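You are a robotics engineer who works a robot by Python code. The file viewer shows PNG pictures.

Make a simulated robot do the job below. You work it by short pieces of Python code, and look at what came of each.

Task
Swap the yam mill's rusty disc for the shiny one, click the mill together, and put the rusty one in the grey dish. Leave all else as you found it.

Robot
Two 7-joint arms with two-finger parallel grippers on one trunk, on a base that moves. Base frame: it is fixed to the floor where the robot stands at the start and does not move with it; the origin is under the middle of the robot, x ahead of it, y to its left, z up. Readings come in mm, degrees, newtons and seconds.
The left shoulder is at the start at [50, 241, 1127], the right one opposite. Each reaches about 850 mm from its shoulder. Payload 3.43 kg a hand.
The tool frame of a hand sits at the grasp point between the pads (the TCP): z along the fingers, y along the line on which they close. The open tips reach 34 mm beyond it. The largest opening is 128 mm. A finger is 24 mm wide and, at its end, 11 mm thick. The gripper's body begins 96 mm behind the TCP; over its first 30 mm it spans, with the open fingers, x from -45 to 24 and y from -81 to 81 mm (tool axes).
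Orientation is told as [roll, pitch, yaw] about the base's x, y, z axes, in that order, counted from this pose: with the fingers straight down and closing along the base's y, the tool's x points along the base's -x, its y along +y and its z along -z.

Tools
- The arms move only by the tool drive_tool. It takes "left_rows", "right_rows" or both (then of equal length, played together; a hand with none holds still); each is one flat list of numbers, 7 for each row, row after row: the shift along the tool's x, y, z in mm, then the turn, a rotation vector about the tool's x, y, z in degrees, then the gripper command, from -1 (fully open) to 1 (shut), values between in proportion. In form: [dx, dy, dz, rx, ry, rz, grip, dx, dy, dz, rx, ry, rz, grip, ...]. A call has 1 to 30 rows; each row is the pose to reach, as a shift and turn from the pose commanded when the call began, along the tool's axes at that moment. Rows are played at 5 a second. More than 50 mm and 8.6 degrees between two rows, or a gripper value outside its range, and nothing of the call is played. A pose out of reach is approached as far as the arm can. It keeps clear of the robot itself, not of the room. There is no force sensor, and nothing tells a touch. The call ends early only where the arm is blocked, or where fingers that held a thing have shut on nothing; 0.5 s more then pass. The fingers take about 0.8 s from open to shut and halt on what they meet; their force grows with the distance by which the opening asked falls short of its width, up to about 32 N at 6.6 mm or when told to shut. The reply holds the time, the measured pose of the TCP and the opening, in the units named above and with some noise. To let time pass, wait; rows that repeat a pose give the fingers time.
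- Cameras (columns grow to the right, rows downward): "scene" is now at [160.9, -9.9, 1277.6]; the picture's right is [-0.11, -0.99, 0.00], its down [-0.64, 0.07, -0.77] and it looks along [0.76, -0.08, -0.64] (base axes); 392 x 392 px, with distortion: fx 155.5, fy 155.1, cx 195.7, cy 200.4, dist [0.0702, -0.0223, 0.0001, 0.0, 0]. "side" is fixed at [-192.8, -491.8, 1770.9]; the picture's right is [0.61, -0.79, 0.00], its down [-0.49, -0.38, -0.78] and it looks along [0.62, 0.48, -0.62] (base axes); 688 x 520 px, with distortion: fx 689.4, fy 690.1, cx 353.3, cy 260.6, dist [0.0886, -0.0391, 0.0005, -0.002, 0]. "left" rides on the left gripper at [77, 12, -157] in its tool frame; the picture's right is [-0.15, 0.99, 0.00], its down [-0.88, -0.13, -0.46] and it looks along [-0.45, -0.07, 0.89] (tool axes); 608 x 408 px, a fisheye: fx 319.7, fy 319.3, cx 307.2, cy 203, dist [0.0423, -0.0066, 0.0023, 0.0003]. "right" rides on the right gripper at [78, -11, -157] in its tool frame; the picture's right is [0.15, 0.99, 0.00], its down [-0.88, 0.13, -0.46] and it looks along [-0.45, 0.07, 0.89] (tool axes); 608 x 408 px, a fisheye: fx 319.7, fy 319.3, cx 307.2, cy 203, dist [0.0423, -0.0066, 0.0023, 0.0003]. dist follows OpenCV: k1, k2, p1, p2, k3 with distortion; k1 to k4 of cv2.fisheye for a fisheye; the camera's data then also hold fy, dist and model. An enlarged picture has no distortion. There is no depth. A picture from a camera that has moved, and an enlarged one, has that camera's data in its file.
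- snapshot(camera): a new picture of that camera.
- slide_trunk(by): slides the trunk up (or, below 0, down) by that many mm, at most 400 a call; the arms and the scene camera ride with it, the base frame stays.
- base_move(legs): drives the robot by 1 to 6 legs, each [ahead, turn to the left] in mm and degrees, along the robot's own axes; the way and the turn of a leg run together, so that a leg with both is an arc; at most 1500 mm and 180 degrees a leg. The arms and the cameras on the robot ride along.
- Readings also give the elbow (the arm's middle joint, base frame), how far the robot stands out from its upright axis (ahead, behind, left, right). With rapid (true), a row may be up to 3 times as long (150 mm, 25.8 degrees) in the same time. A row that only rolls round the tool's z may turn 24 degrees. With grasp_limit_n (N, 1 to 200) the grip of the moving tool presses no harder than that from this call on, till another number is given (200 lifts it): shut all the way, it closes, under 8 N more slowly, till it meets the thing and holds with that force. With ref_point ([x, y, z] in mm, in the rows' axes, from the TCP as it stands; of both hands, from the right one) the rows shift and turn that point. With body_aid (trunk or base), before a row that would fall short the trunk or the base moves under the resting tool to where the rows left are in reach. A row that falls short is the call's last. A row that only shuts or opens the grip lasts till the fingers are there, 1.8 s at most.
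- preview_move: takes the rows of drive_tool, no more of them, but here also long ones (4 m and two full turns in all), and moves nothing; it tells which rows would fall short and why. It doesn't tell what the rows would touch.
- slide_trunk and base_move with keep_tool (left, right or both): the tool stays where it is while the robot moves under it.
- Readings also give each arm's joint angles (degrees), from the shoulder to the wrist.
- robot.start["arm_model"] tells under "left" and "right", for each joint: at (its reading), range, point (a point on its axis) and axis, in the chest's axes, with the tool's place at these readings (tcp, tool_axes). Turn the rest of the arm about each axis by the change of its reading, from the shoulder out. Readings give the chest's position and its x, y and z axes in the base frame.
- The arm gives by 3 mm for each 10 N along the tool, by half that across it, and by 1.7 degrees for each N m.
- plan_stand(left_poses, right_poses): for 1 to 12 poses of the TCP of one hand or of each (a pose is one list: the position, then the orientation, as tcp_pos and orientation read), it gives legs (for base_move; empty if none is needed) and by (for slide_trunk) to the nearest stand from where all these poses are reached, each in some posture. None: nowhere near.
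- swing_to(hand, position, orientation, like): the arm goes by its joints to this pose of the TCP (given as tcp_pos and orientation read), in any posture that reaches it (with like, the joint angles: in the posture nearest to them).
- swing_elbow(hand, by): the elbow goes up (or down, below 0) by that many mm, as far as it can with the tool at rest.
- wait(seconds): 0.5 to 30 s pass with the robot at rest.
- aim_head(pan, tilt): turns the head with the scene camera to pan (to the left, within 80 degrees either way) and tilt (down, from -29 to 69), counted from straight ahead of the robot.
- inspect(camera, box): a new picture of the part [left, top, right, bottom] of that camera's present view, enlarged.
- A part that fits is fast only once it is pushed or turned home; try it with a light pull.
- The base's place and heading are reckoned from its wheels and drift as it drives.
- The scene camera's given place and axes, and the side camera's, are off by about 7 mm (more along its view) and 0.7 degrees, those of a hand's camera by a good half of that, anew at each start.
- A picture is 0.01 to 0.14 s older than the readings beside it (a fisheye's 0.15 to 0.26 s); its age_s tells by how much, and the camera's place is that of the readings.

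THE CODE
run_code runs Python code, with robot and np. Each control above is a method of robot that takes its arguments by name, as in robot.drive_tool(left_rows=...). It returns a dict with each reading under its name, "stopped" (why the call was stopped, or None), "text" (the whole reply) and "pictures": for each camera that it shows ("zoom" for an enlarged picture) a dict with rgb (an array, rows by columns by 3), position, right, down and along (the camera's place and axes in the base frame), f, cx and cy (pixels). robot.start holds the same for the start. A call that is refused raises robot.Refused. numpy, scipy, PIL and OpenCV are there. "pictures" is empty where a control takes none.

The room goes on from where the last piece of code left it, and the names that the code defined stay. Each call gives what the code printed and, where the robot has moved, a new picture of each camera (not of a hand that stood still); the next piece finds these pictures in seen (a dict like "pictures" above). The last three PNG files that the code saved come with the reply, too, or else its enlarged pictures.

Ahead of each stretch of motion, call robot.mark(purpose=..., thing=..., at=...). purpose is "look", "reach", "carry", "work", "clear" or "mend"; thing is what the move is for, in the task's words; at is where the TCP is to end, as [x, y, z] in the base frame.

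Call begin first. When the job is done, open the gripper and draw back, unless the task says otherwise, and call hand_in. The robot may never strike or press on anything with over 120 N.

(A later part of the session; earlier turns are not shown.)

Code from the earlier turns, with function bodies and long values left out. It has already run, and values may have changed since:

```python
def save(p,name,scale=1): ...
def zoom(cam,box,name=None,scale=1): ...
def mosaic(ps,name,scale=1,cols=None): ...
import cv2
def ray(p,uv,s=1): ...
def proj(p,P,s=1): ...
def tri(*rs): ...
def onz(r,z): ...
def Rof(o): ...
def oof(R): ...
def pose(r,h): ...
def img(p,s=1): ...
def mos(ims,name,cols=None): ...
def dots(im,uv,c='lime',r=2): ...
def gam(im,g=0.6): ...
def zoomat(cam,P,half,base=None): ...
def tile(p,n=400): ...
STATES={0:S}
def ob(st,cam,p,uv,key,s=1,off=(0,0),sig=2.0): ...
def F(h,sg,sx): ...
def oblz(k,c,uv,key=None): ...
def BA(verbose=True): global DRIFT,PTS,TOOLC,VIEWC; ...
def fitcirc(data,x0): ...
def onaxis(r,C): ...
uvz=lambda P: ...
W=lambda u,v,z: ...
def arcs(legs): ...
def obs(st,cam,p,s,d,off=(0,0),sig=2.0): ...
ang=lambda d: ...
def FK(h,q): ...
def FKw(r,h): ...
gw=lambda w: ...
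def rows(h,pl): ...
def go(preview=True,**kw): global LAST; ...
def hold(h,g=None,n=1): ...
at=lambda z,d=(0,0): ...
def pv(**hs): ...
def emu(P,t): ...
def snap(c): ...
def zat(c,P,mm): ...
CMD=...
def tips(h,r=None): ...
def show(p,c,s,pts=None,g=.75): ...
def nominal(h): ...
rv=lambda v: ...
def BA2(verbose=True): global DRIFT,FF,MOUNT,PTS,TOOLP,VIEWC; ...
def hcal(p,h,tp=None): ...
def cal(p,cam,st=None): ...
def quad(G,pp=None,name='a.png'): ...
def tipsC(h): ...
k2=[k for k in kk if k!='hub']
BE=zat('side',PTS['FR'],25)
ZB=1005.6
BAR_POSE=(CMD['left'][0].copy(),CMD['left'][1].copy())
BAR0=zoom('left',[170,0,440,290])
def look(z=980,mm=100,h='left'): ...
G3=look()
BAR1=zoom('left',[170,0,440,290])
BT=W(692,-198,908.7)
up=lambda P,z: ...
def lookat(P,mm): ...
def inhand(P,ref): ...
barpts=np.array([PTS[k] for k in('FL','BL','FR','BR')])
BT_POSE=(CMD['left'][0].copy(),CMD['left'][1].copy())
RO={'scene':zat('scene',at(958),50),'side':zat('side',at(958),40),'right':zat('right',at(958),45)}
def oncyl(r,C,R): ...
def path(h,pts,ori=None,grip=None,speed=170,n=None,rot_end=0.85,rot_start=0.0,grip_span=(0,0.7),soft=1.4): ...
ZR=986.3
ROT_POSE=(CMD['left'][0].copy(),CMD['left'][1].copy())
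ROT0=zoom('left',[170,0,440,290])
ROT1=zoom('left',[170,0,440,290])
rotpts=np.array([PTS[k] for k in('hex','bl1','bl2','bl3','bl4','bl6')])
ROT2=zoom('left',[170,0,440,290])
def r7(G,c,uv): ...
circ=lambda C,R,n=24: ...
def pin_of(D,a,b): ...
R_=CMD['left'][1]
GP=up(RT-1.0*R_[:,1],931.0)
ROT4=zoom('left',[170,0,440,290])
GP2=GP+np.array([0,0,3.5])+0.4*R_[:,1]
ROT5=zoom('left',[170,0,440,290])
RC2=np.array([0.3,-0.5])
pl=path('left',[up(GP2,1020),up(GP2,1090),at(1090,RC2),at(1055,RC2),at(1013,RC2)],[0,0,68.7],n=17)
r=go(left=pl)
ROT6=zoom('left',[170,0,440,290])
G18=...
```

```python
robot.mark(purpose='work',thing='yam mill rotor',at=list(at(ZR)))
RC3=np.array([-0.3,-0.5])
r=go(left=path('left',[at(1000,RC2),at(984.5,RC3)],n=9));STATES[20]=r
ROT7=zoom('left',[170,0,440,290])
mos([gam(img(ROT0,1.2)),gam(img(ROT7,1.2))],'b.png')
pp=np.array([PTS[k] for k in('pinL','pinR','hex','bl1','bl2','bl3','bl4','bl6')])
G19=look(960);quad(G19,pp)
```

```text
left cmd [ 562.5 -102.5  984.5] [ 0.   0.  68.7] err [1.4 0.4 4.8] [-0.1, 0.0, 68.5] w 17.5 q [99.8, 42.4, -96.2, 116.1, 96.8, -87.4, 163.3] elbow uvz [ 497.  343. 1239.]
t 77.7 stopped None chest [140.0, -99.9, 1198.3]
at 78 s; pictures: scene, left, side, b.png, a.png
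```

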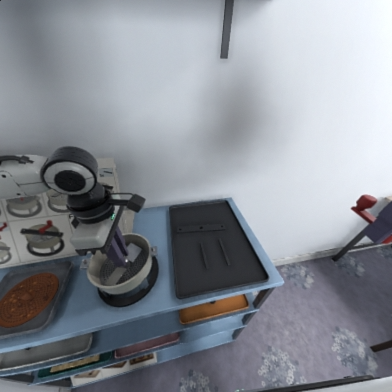

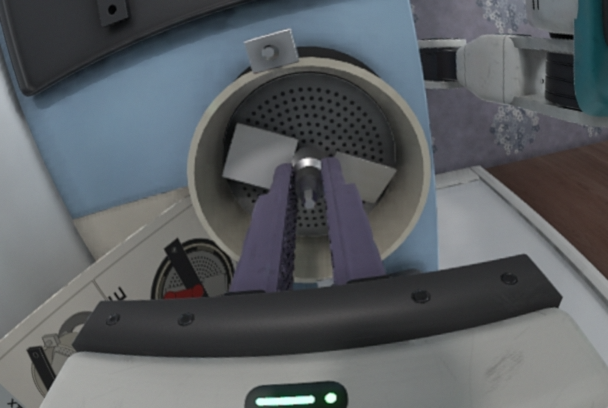

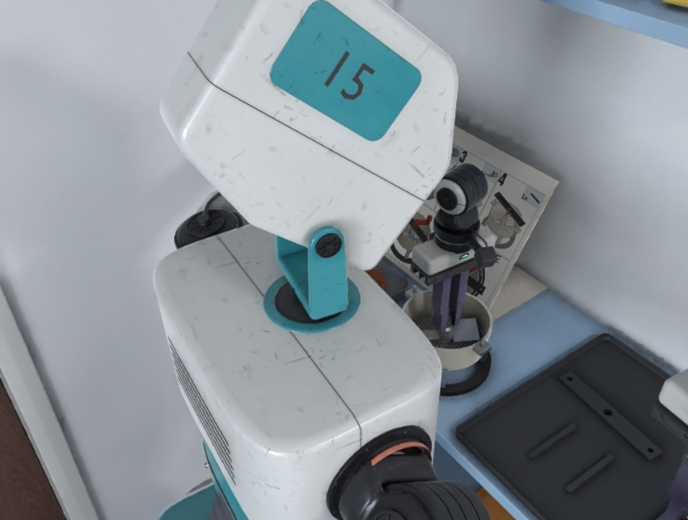

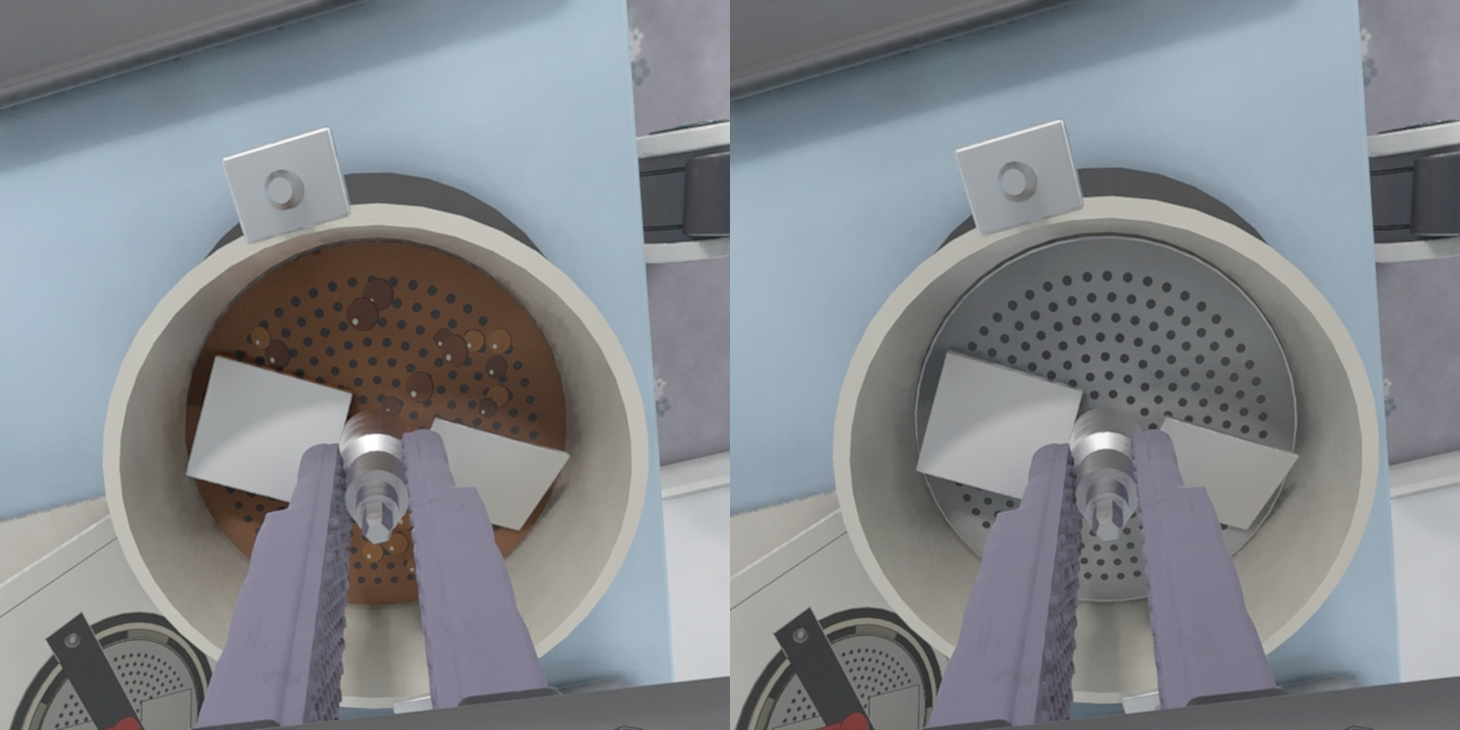

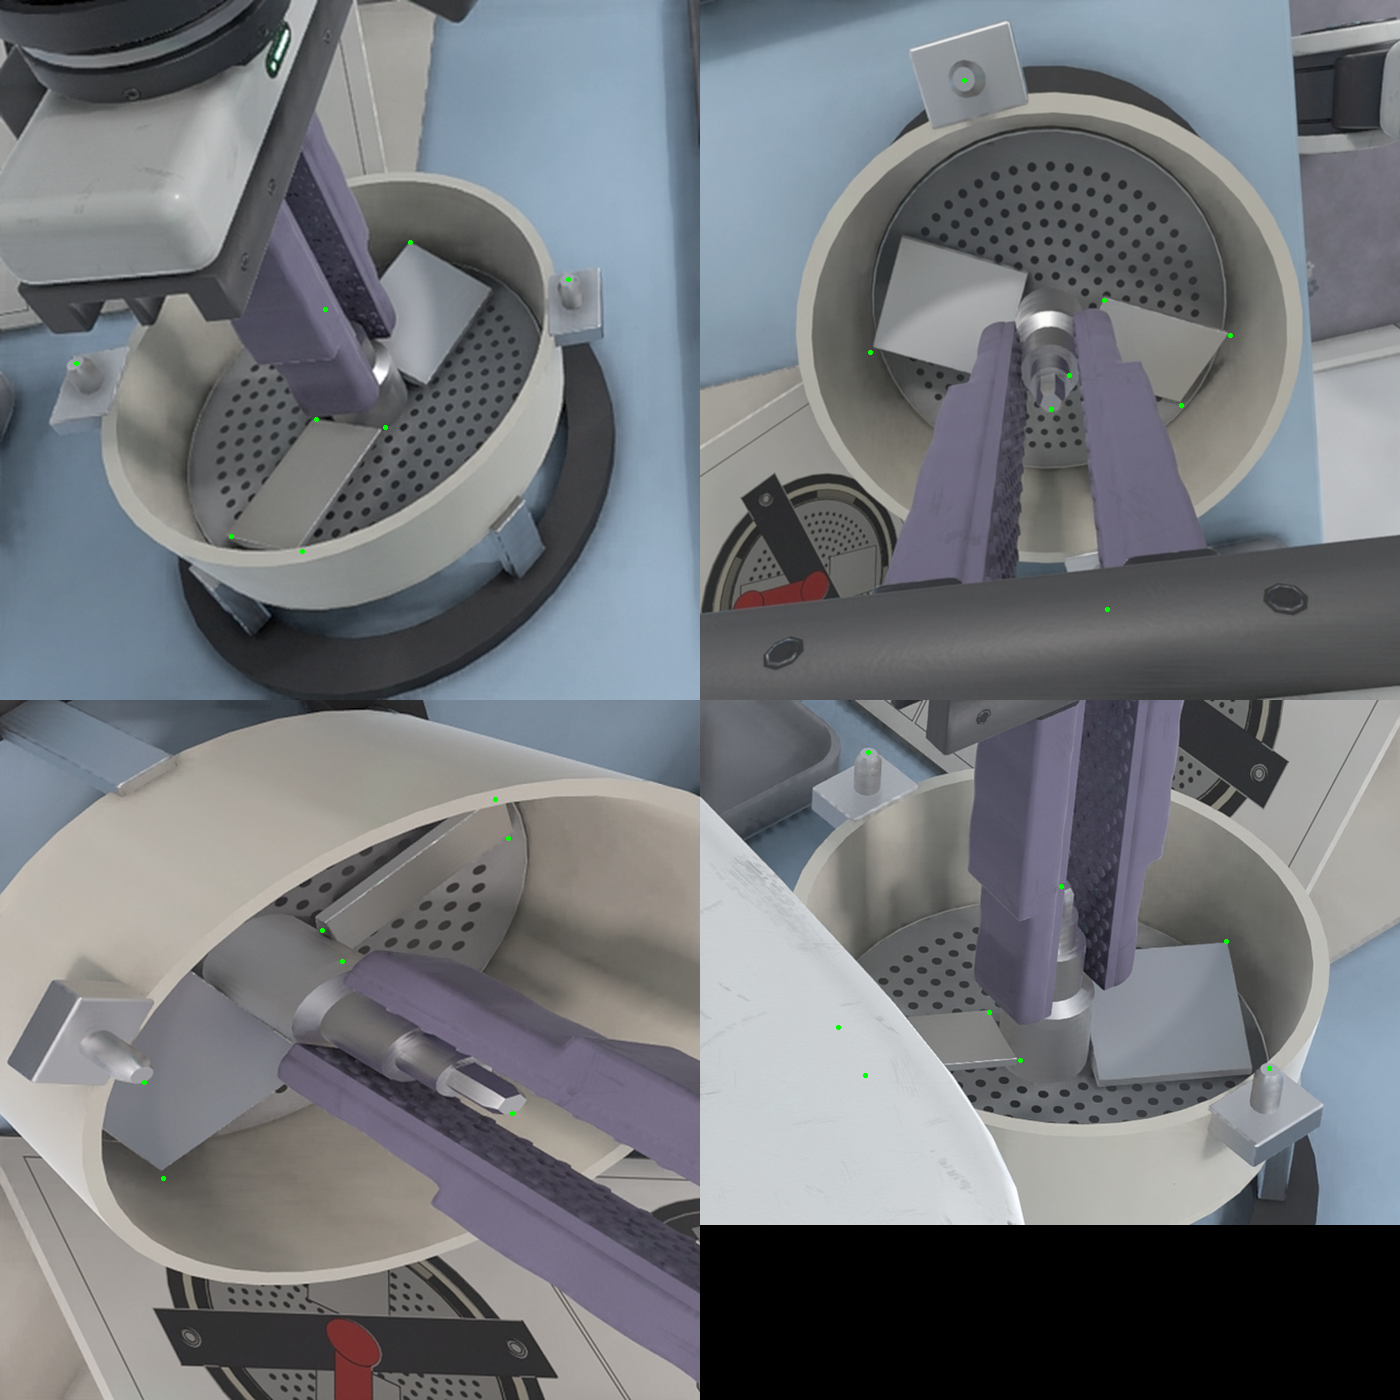

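```python
robot.mark(purpose='clear',thing='yam mill rotor',at=list(at(1050)))
R_=CMD['left'][1]
r=go(left=[(at(987.5,RC3),R_,1.),(at(987.5,RC3),R_,gw(40))]);assert r['left_width']>36
robot.mark(purpose='reach',thing='yam mill bar',at=list(BT))
pl=path('left',[at(1030,RC3),at(1068,RC3),up(BT,1060),up(BT,980),up(BT,928)],[0,0,68],n=18)
print(np.array([uvz(p[0]) for p in pl]).round())
r=go(left=pl);STATES[21]=r
bp=(barpts-BAR_POSE[0])@BAR_POSE[1]@BT_POSE[1].T+BT_POSE[0]
G20=lookat(up(BT,880),105);quad(G20,np.r_[bp,tipsC('left')])
RO2={'scene':zat('scene',at(958),50),'side':zat('side',at(958),40)}
mos([show(p,c,700/p['rgb'].shape[1],pp) for D in(RO,RO2) for c,p in D.items() if c!='right'],'b.png',2)
```

```text
left cmd [ 562.5 -102.5  987.5] [ 0.   0.  68.7] err [ 0.8  1.  -0.5] [-0.1, 0.0, 68.5] w 40.2 q [99.7, 42.4, -96.3, 116.2, 96.5, -87.2, 163.4] elbow uvz [ 495.  342. 1237.]
t 78.6 stopped None chest [140.4, -100.0, 1198.0]
[[ 569.   52.  990.]
 [ 569.   52. 1000.]
 [ 569.   52. 1018.]
 [ 569.   52. 1045.]
 [ 580.   29. 1061.]
 [ 597.   -5. 1064.]
 [ 616.  -44. 1065.]
 [ 636.  -83. 1064.]
 [ 655. -123. 1060.]
 [ 673. -160. 1053.]
 [ 689. -191. 1037.]
 [ 692. -198. 1005.]
 [ 692. -198.  978.]
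 [ 692. -198.  956.]
 [ 692. -198.  941.]
 [ 692. -198.  932.]
 [ 692. -198.  929.]
 [ 692. -198.  928.]]
left cmd [ 613.92 -375.73  928.  ] [ 0.  0. 68.] err [0.68 0.03 0.8 ] [0.0, 0.1, 67.9] w 40.2 q [89.8, -14.7, -99.3, 37.8, 97.3, -84.2, 141.7] elbow uvz [ 520.   46. 1190.]
t 82.4 stopped None chest [141.0, -100.5, 1195.0]
at 82 s; pictures: scene, left, side, a.png, b.png
```

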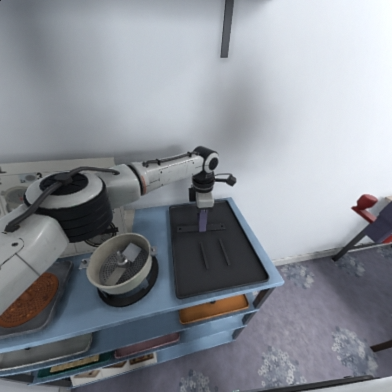

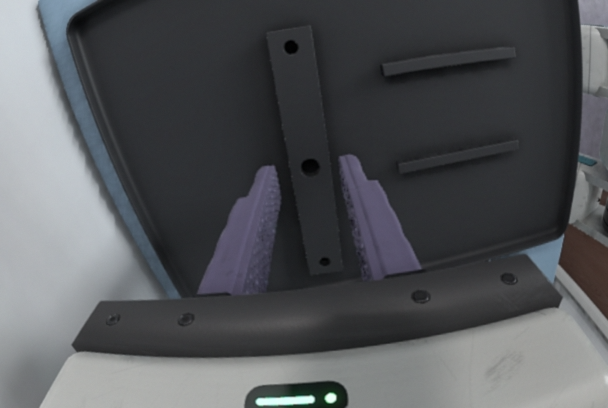

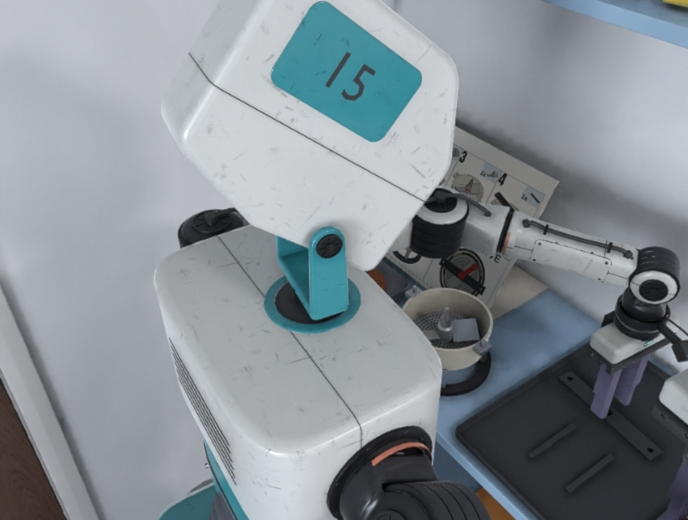

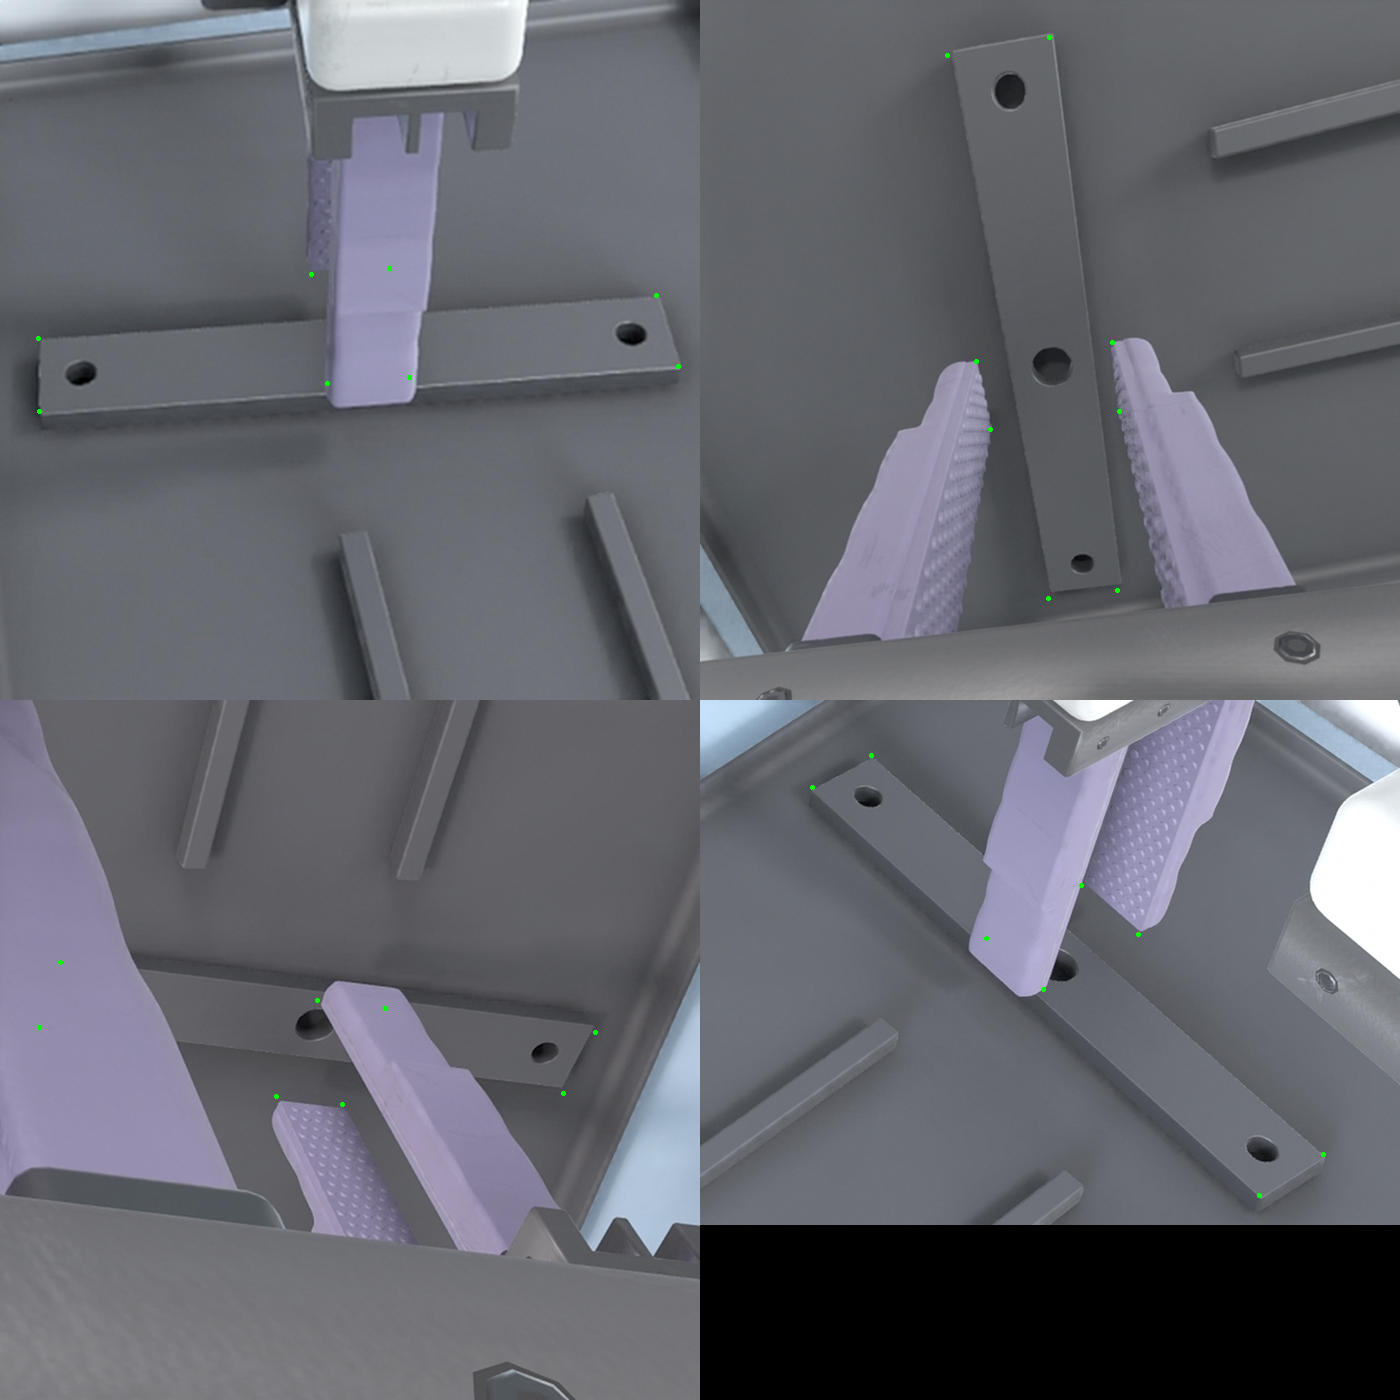

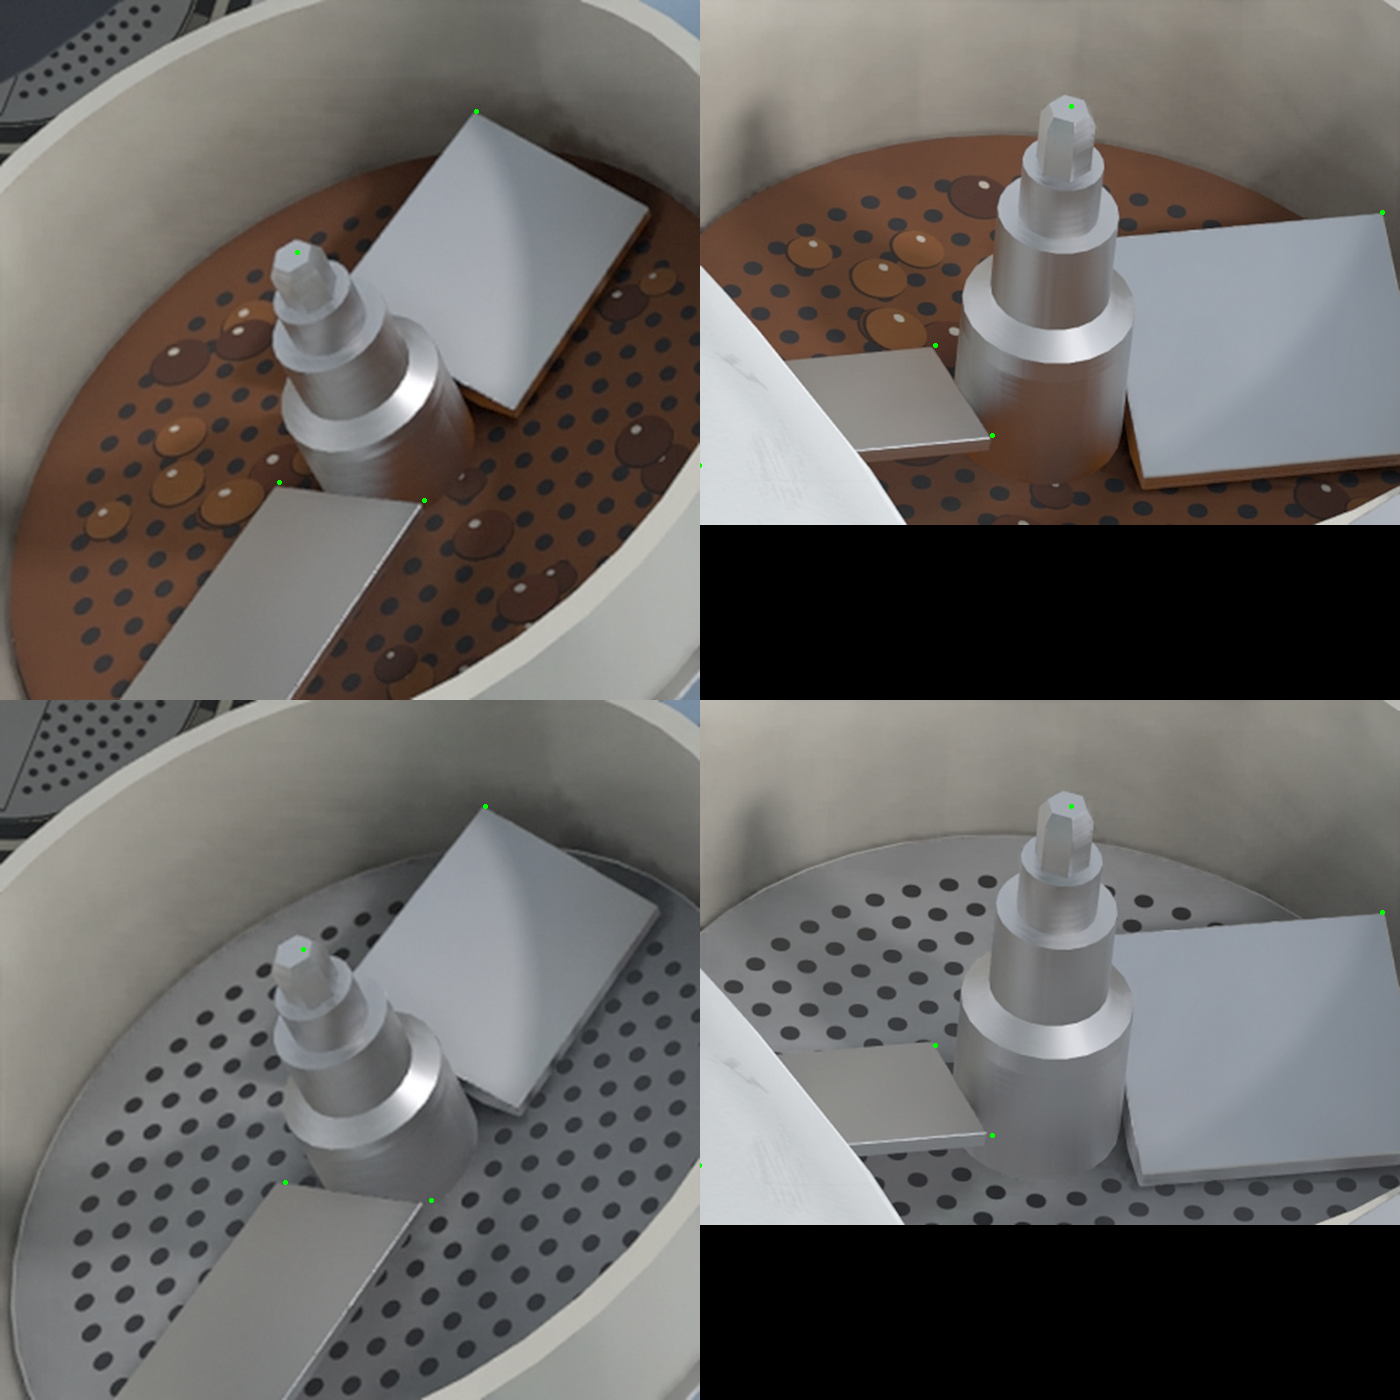

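```python
R_=CMD['left'][1]
GP=up(BT+0.7*R_[:,1],907.9)
pl=path('left',[GP],n=4);pl+=[(pl[-1][0],pl[-1][1],1.0)]
r=go(left=pl);assert 26<r['left_width']<29
robot.mark(purpose='carry',thing='yam mill bar',at=list(at(ZB)))
pl=path('left',[up(GP,990),up(GP,1070),at(1075),at(1033)],[0,0,74.05],n=19,rot_start=.3,rot_end=.8)
print(np.array([uvz(p[0]) for p in pl]).round())
r=go(left=pl);STATES[22]=r
BAR4=zoom('left',[170,0,440,290])
mos([gam(img(BAR1,1.2)),gam(img(BAR4,1.2))],'b.png')
G21=look(990);quad(G21,np.r_[pp,inhand(barpts,BAR_POSE)])
```

```text
left cmd [ 613.27 -375.47  907.9 ] [ 0.  0. 68.] err [ 0.83 -0.03  0.8 ] [0.0, 0.1, 67.9] w 27.6 q [87.6, -15.0, -99.8, 37.4, 96.0, -82.6, 141.8] elbow uvz [ 518.   47. 1180.]
t 83.9 stopped None chest [141.0, -100.4, 1195.1]
[[ 691. -198.  910.]
 [ 691. -198.  918.]
 [ 691. -198.  934.]
 [ 691. -198.  957.]
 [ 691. -198.  985.]
 [ 691. -198. 1019.]
 [ 685. -185. 1052.]
 [ 669. -152. 1065.]
 [ 651. -116. 1070.]
 [ 634.  -81. 1072.]
 [ 618.  -48. 1073.]
 [ 604.  -18. 1071.]
 [ 591.    8. 1067.]
 [ 581.   28. 1061.]
 [ 574.   43. 1053.]
 [ 571.   50. 1044.]
 [ 570.   52. 1037.]
 [ 570.   52. 1034.]
 [ 570.   52. 1033.]]
left cmd [ 562.8 -102.  1033. ] [ 0.    0.   74.05] err [ 1.   0.2 -1.1] [0.2, -0.1, 74.0] w 27.6 q [104.6, 42.2, -93.2, 114.6, 102.7, -91.6, 168.0] elbow uvz [ 497.  342. 1255.]
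t 88.0 stopped None chest [141.0, -100.4, 1194.6]
at 88 s; pictures: scene, left, side, b.png, a.png
```

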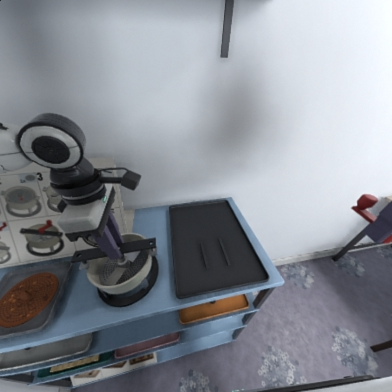

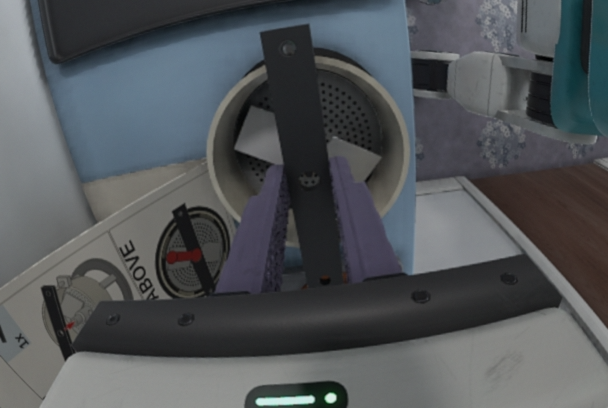

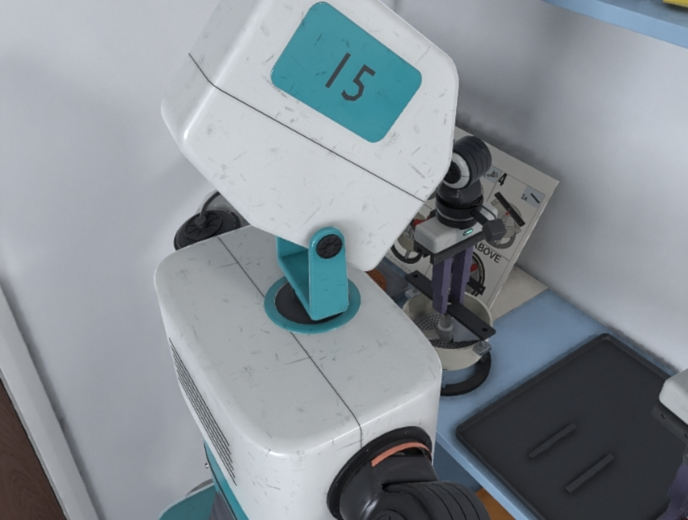

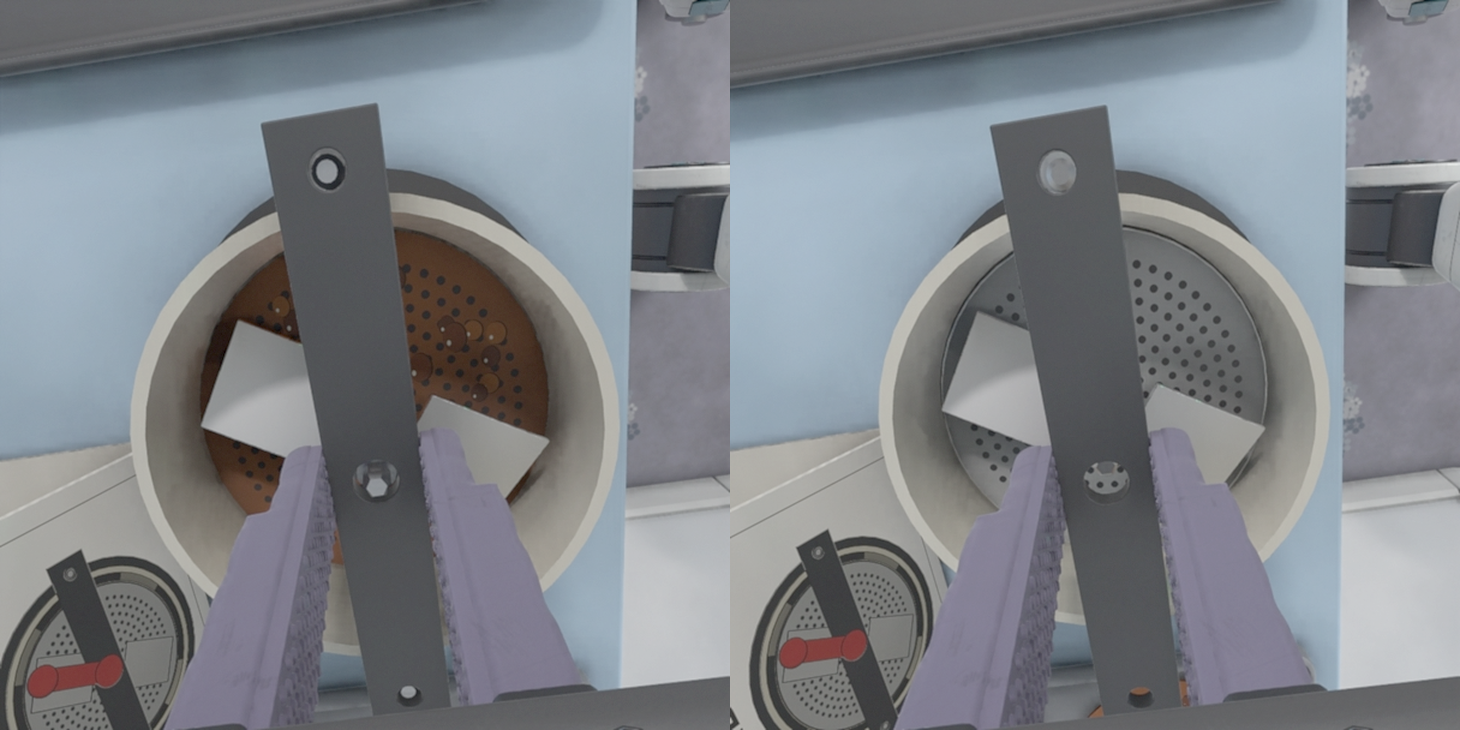

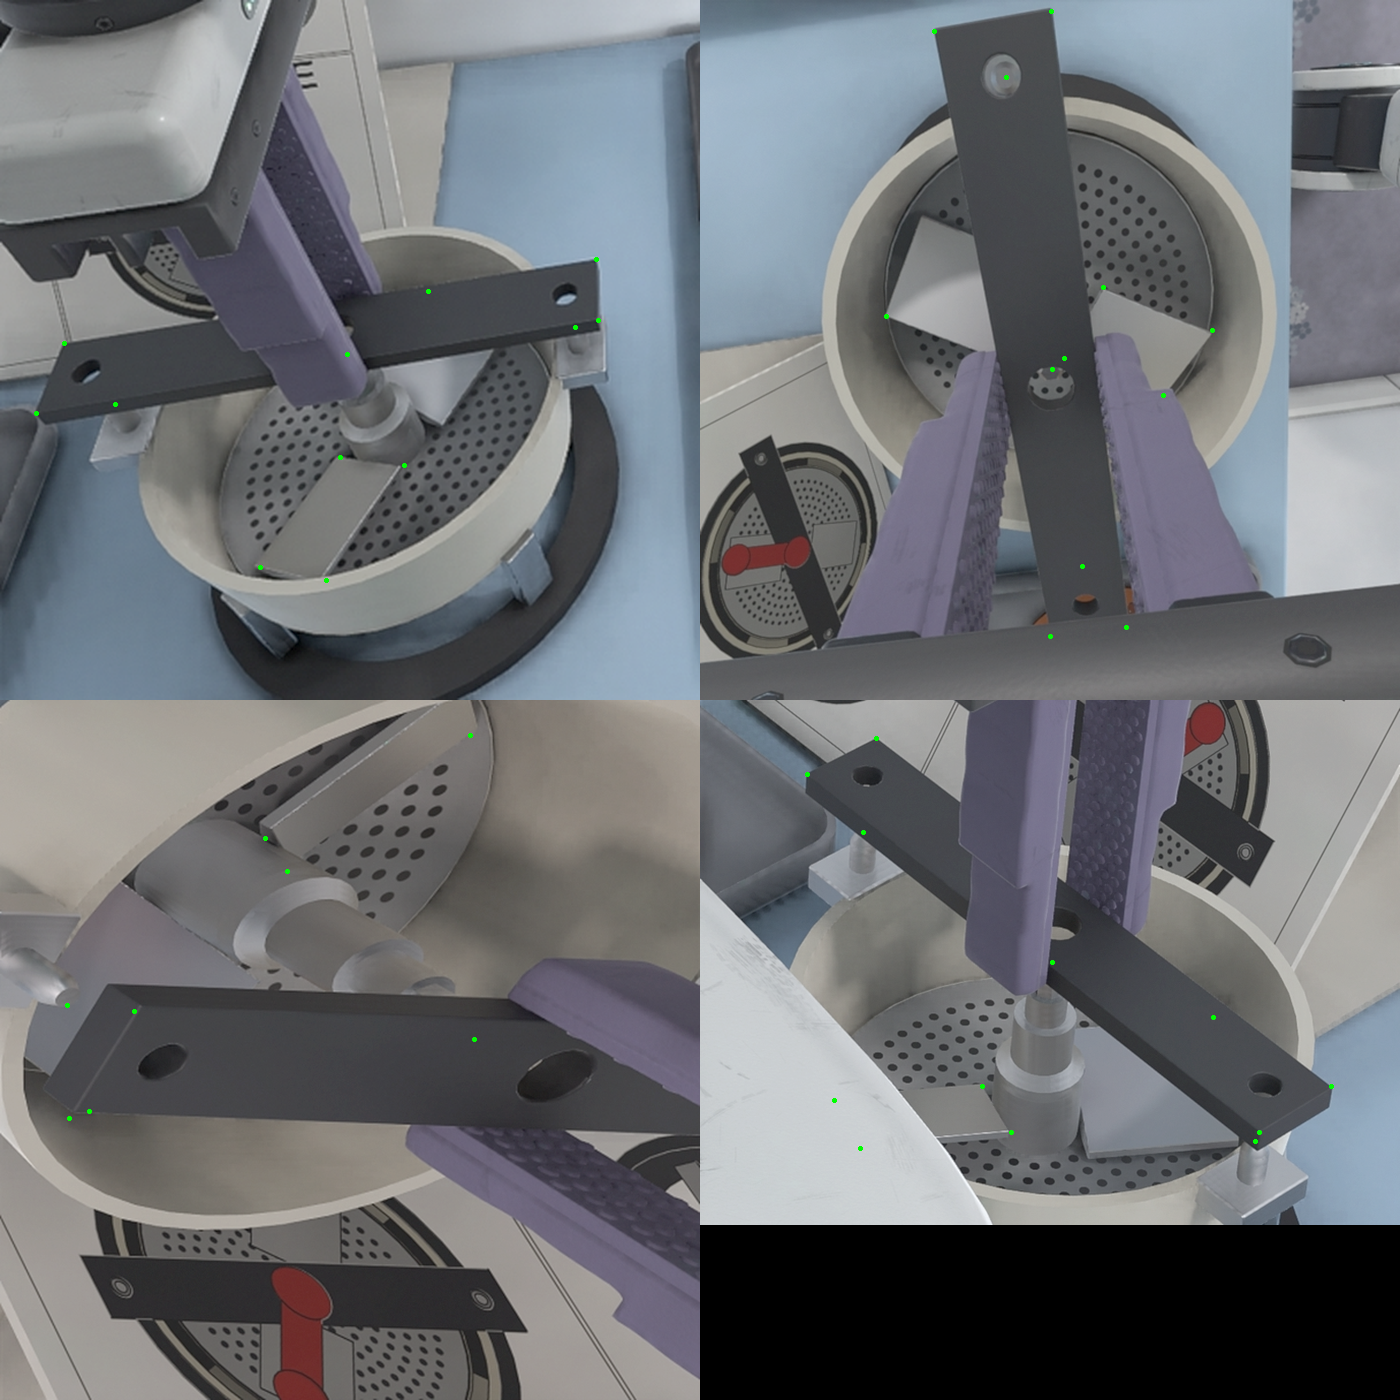

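```python
robot.mark(purpose='work',thing='yam mill bar',at=list(at(ZB)))
BD=np.array([0.2,0.0])
r=go(left=path('left',[at(ZB,BD)],[0,0,74.15],n=9));STATES[23]=r
BAR5=zoom('left',[170,0,440,290])
mos([gam(img(BAR0,1.2)),gam(img(BAR5,1.2))],'b.png')
pq=np.array([PTS[k] for k in k2+['hex']])
G22=look();quad(G22,pq)
```

```text
left cmd [ 563.  -102.  1005.6] [ 0.    0.   74.15] err [1.7 1.5 1.4] [-0.1, 0.1, 74.1] w 27.6 q [101.7, 42.5, -94.8, 115.6, 99.2, -89.1, 168.4] elbow uvz [ 495.  345. 1244.]
t 89.9 stopped None chest [140.8, -100.3, 1194.7]
at 90 s; pictures: scene, left, side, b.png, a.png
```

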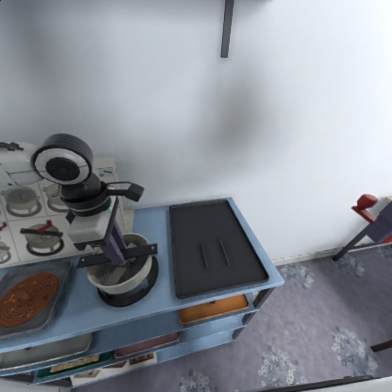

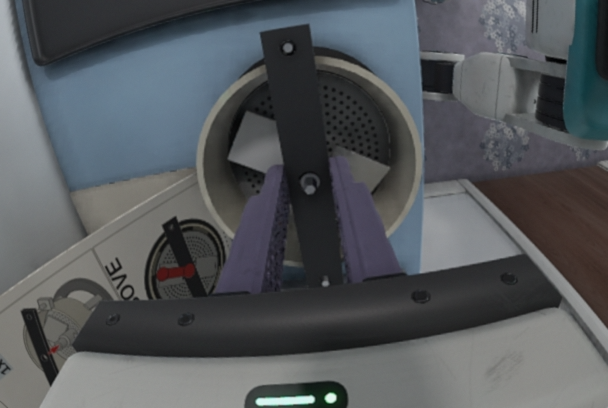

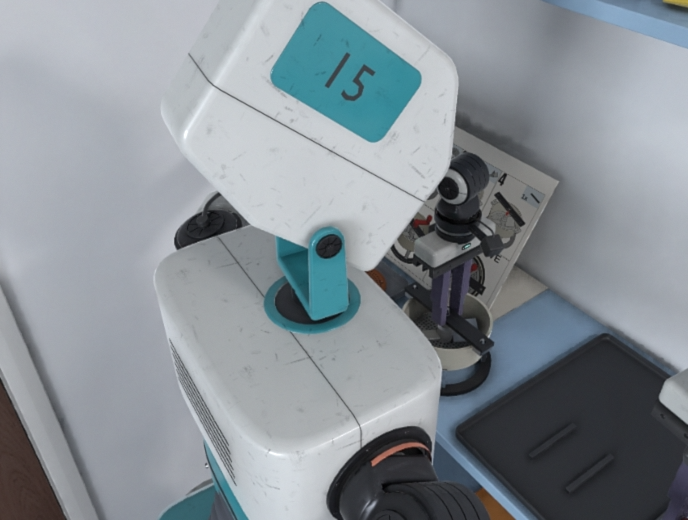

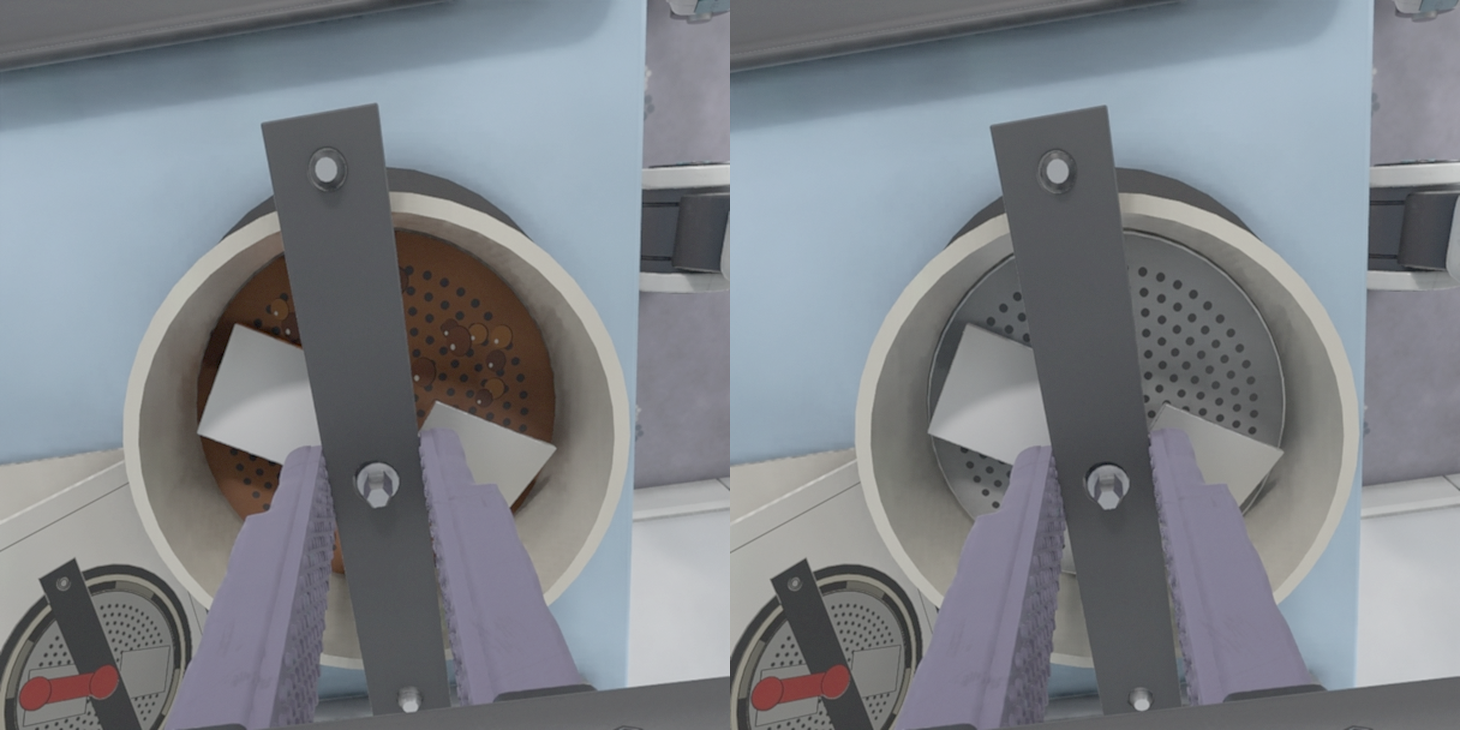

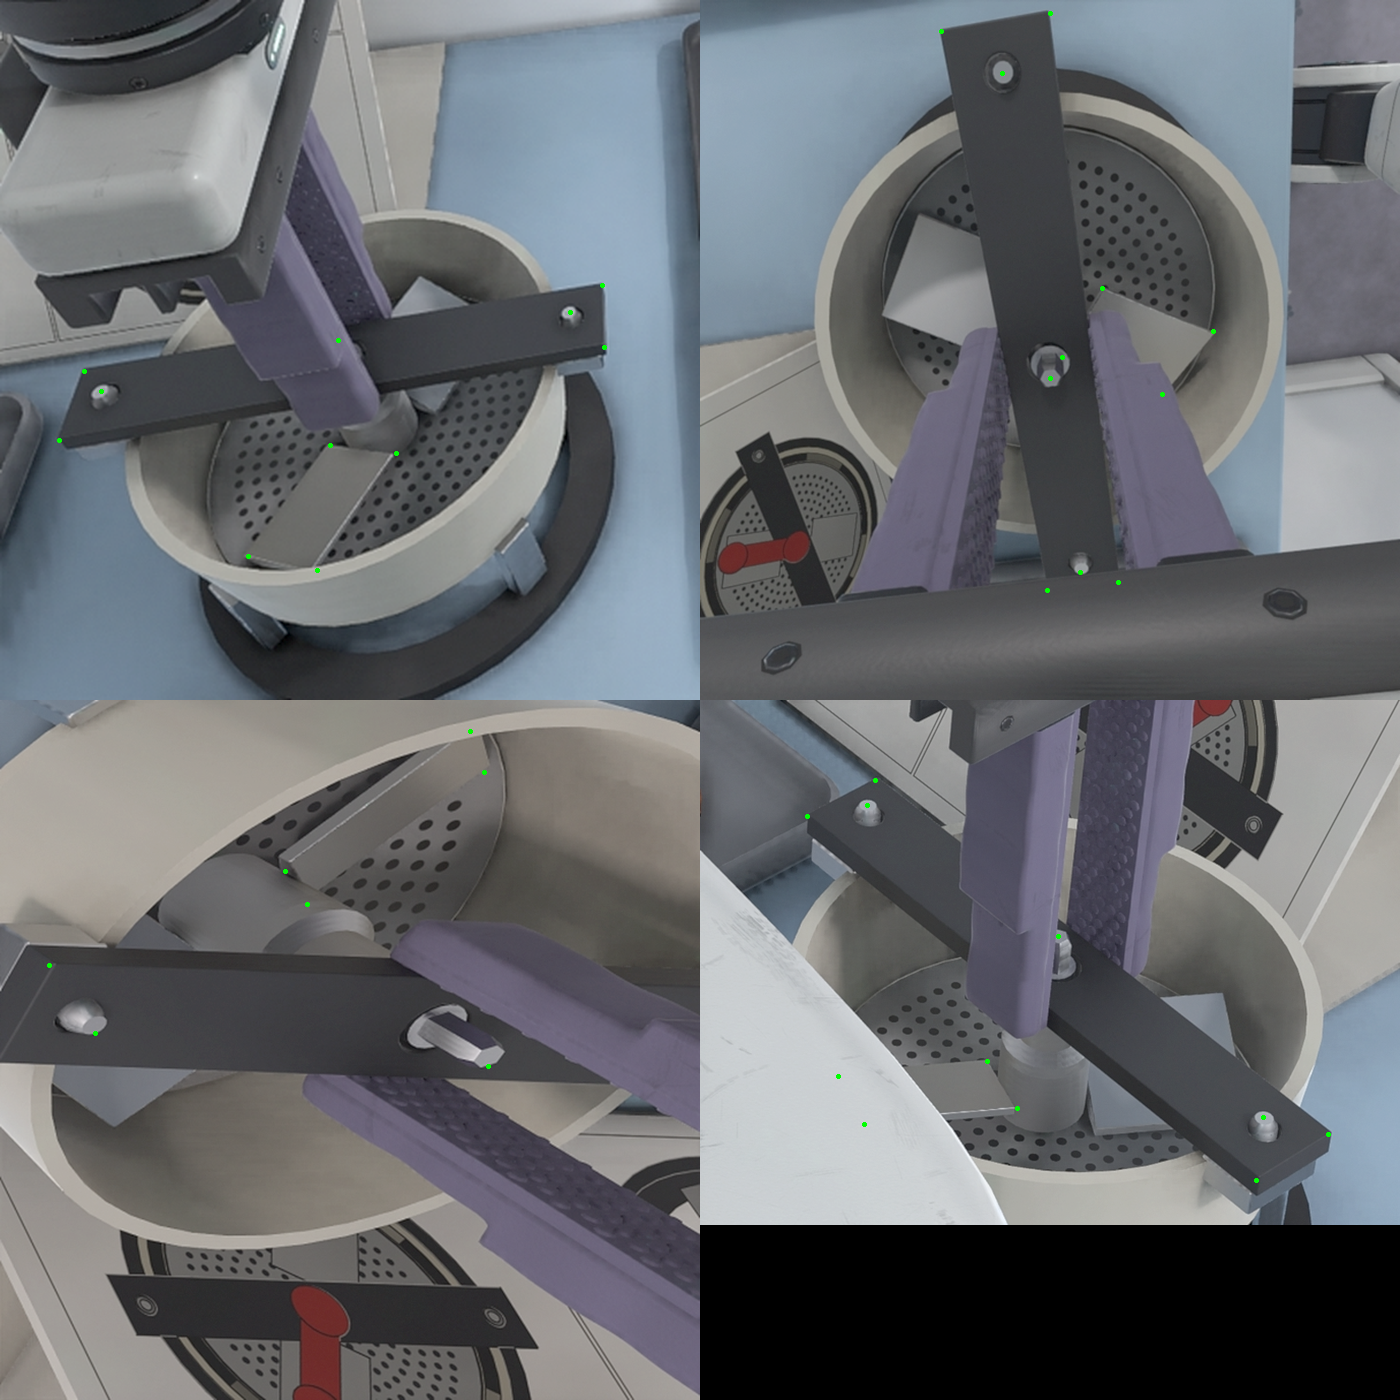

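```python
def shift(pa,pb,P,hw=16):
    a=cv2.cvtColor(np.asarray(pa['rgb']).astype(np.uint8),cv2.COLOR_RGB2GRAY).astype(np.float32);b=cv2.cvtColor(np.asarray(pb['rgb']).astype(np.uint8),cv2.COLOR_RGB2GRAY).astype(np.float32)
    u,v=np.round(proj(cal(pa,'side'),P)[0]).astype(int);K=8;m=12
    T=cv2.resize(a[v-hw:v+hw,u-hw:u+hw],None,fx=K,fy=K,interpolation=cv2.INTER_CUBIC);I=cv2.resize(b[v-hw-m:v+hw+m,u-hw-m:u+hw+m],None,fx=K,fy=K,interpolation=cv2.INTER_CUBIC)
    _,sc_,_,loc=cv2.minMaxLoc(cv2.matchTemplate(I,T,cv2.TM_CCOEFF_NORMED));d=np.array(loc)/K-m
    pz=np.linalg.norm(np.diff(proj(cal(pa,'side'),[P,P+np.array([0,0,1.])]),axis=0))
    return 'dpx',d.tolist(),'up mm',round(float(-d[1]/pz),2),round(sc_,2)
def barcheck(p): 
    for k in('BL','BR','FR'): print('  ',k,shift(G3['side'],p,PTS[k],10))
barcheck(G22['side'])
r=go(left=path('left',[at(ZB-6,BD)],n=4))
G23=look();barcheck(G23['side'])
BE2=zat('side',PTS['FR']+np.array([.67,3.36,8.87]),25)
mos([gam(img(BE),.5),gam(img(BE2),.5)],'c.png')
BAR6=zoom('left',[170,0,440,290])
mos([gam(img(BAR5,1.2)),gam(img(BAR6,1.2))],'b.png')
```

```text
BL ('dpx', [-1.25, -1.0], 'up mm', 0.4, 0.98)
   BR ('dpx', [2.5, -2.0], 'up mm', 0.77, 1.0)
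   FR ('dpx', [2.25, -2.0], 'up mm', 0.77, 0.98)
left cmd [ 563.  -102.   999.6] [ 0.    0.   74.15] err [2.1 0.9 5.5] [-0.2, 0.2, 74.1] w 27.6 q [102.3, 42.5, -95.9, 115.8, 99.3, -88.3, 168.3] elbow uvz [ 495.  343. 1246.]
t 90.9 stopped None chest [139.7, -100.0, 1196.7]
   BL ('dpx', [0.0, 0.0], 'up mm', -0.0, 1.0)
   BR ('dpx', [0.125, -0.25], 'up mm', 0.1, 1.0)
   FR ('dpx', [0.125, 0.0], 'up mm', -0.0, 0.99)
at 91 s; pictures: scene, side, c.png, b.png
```

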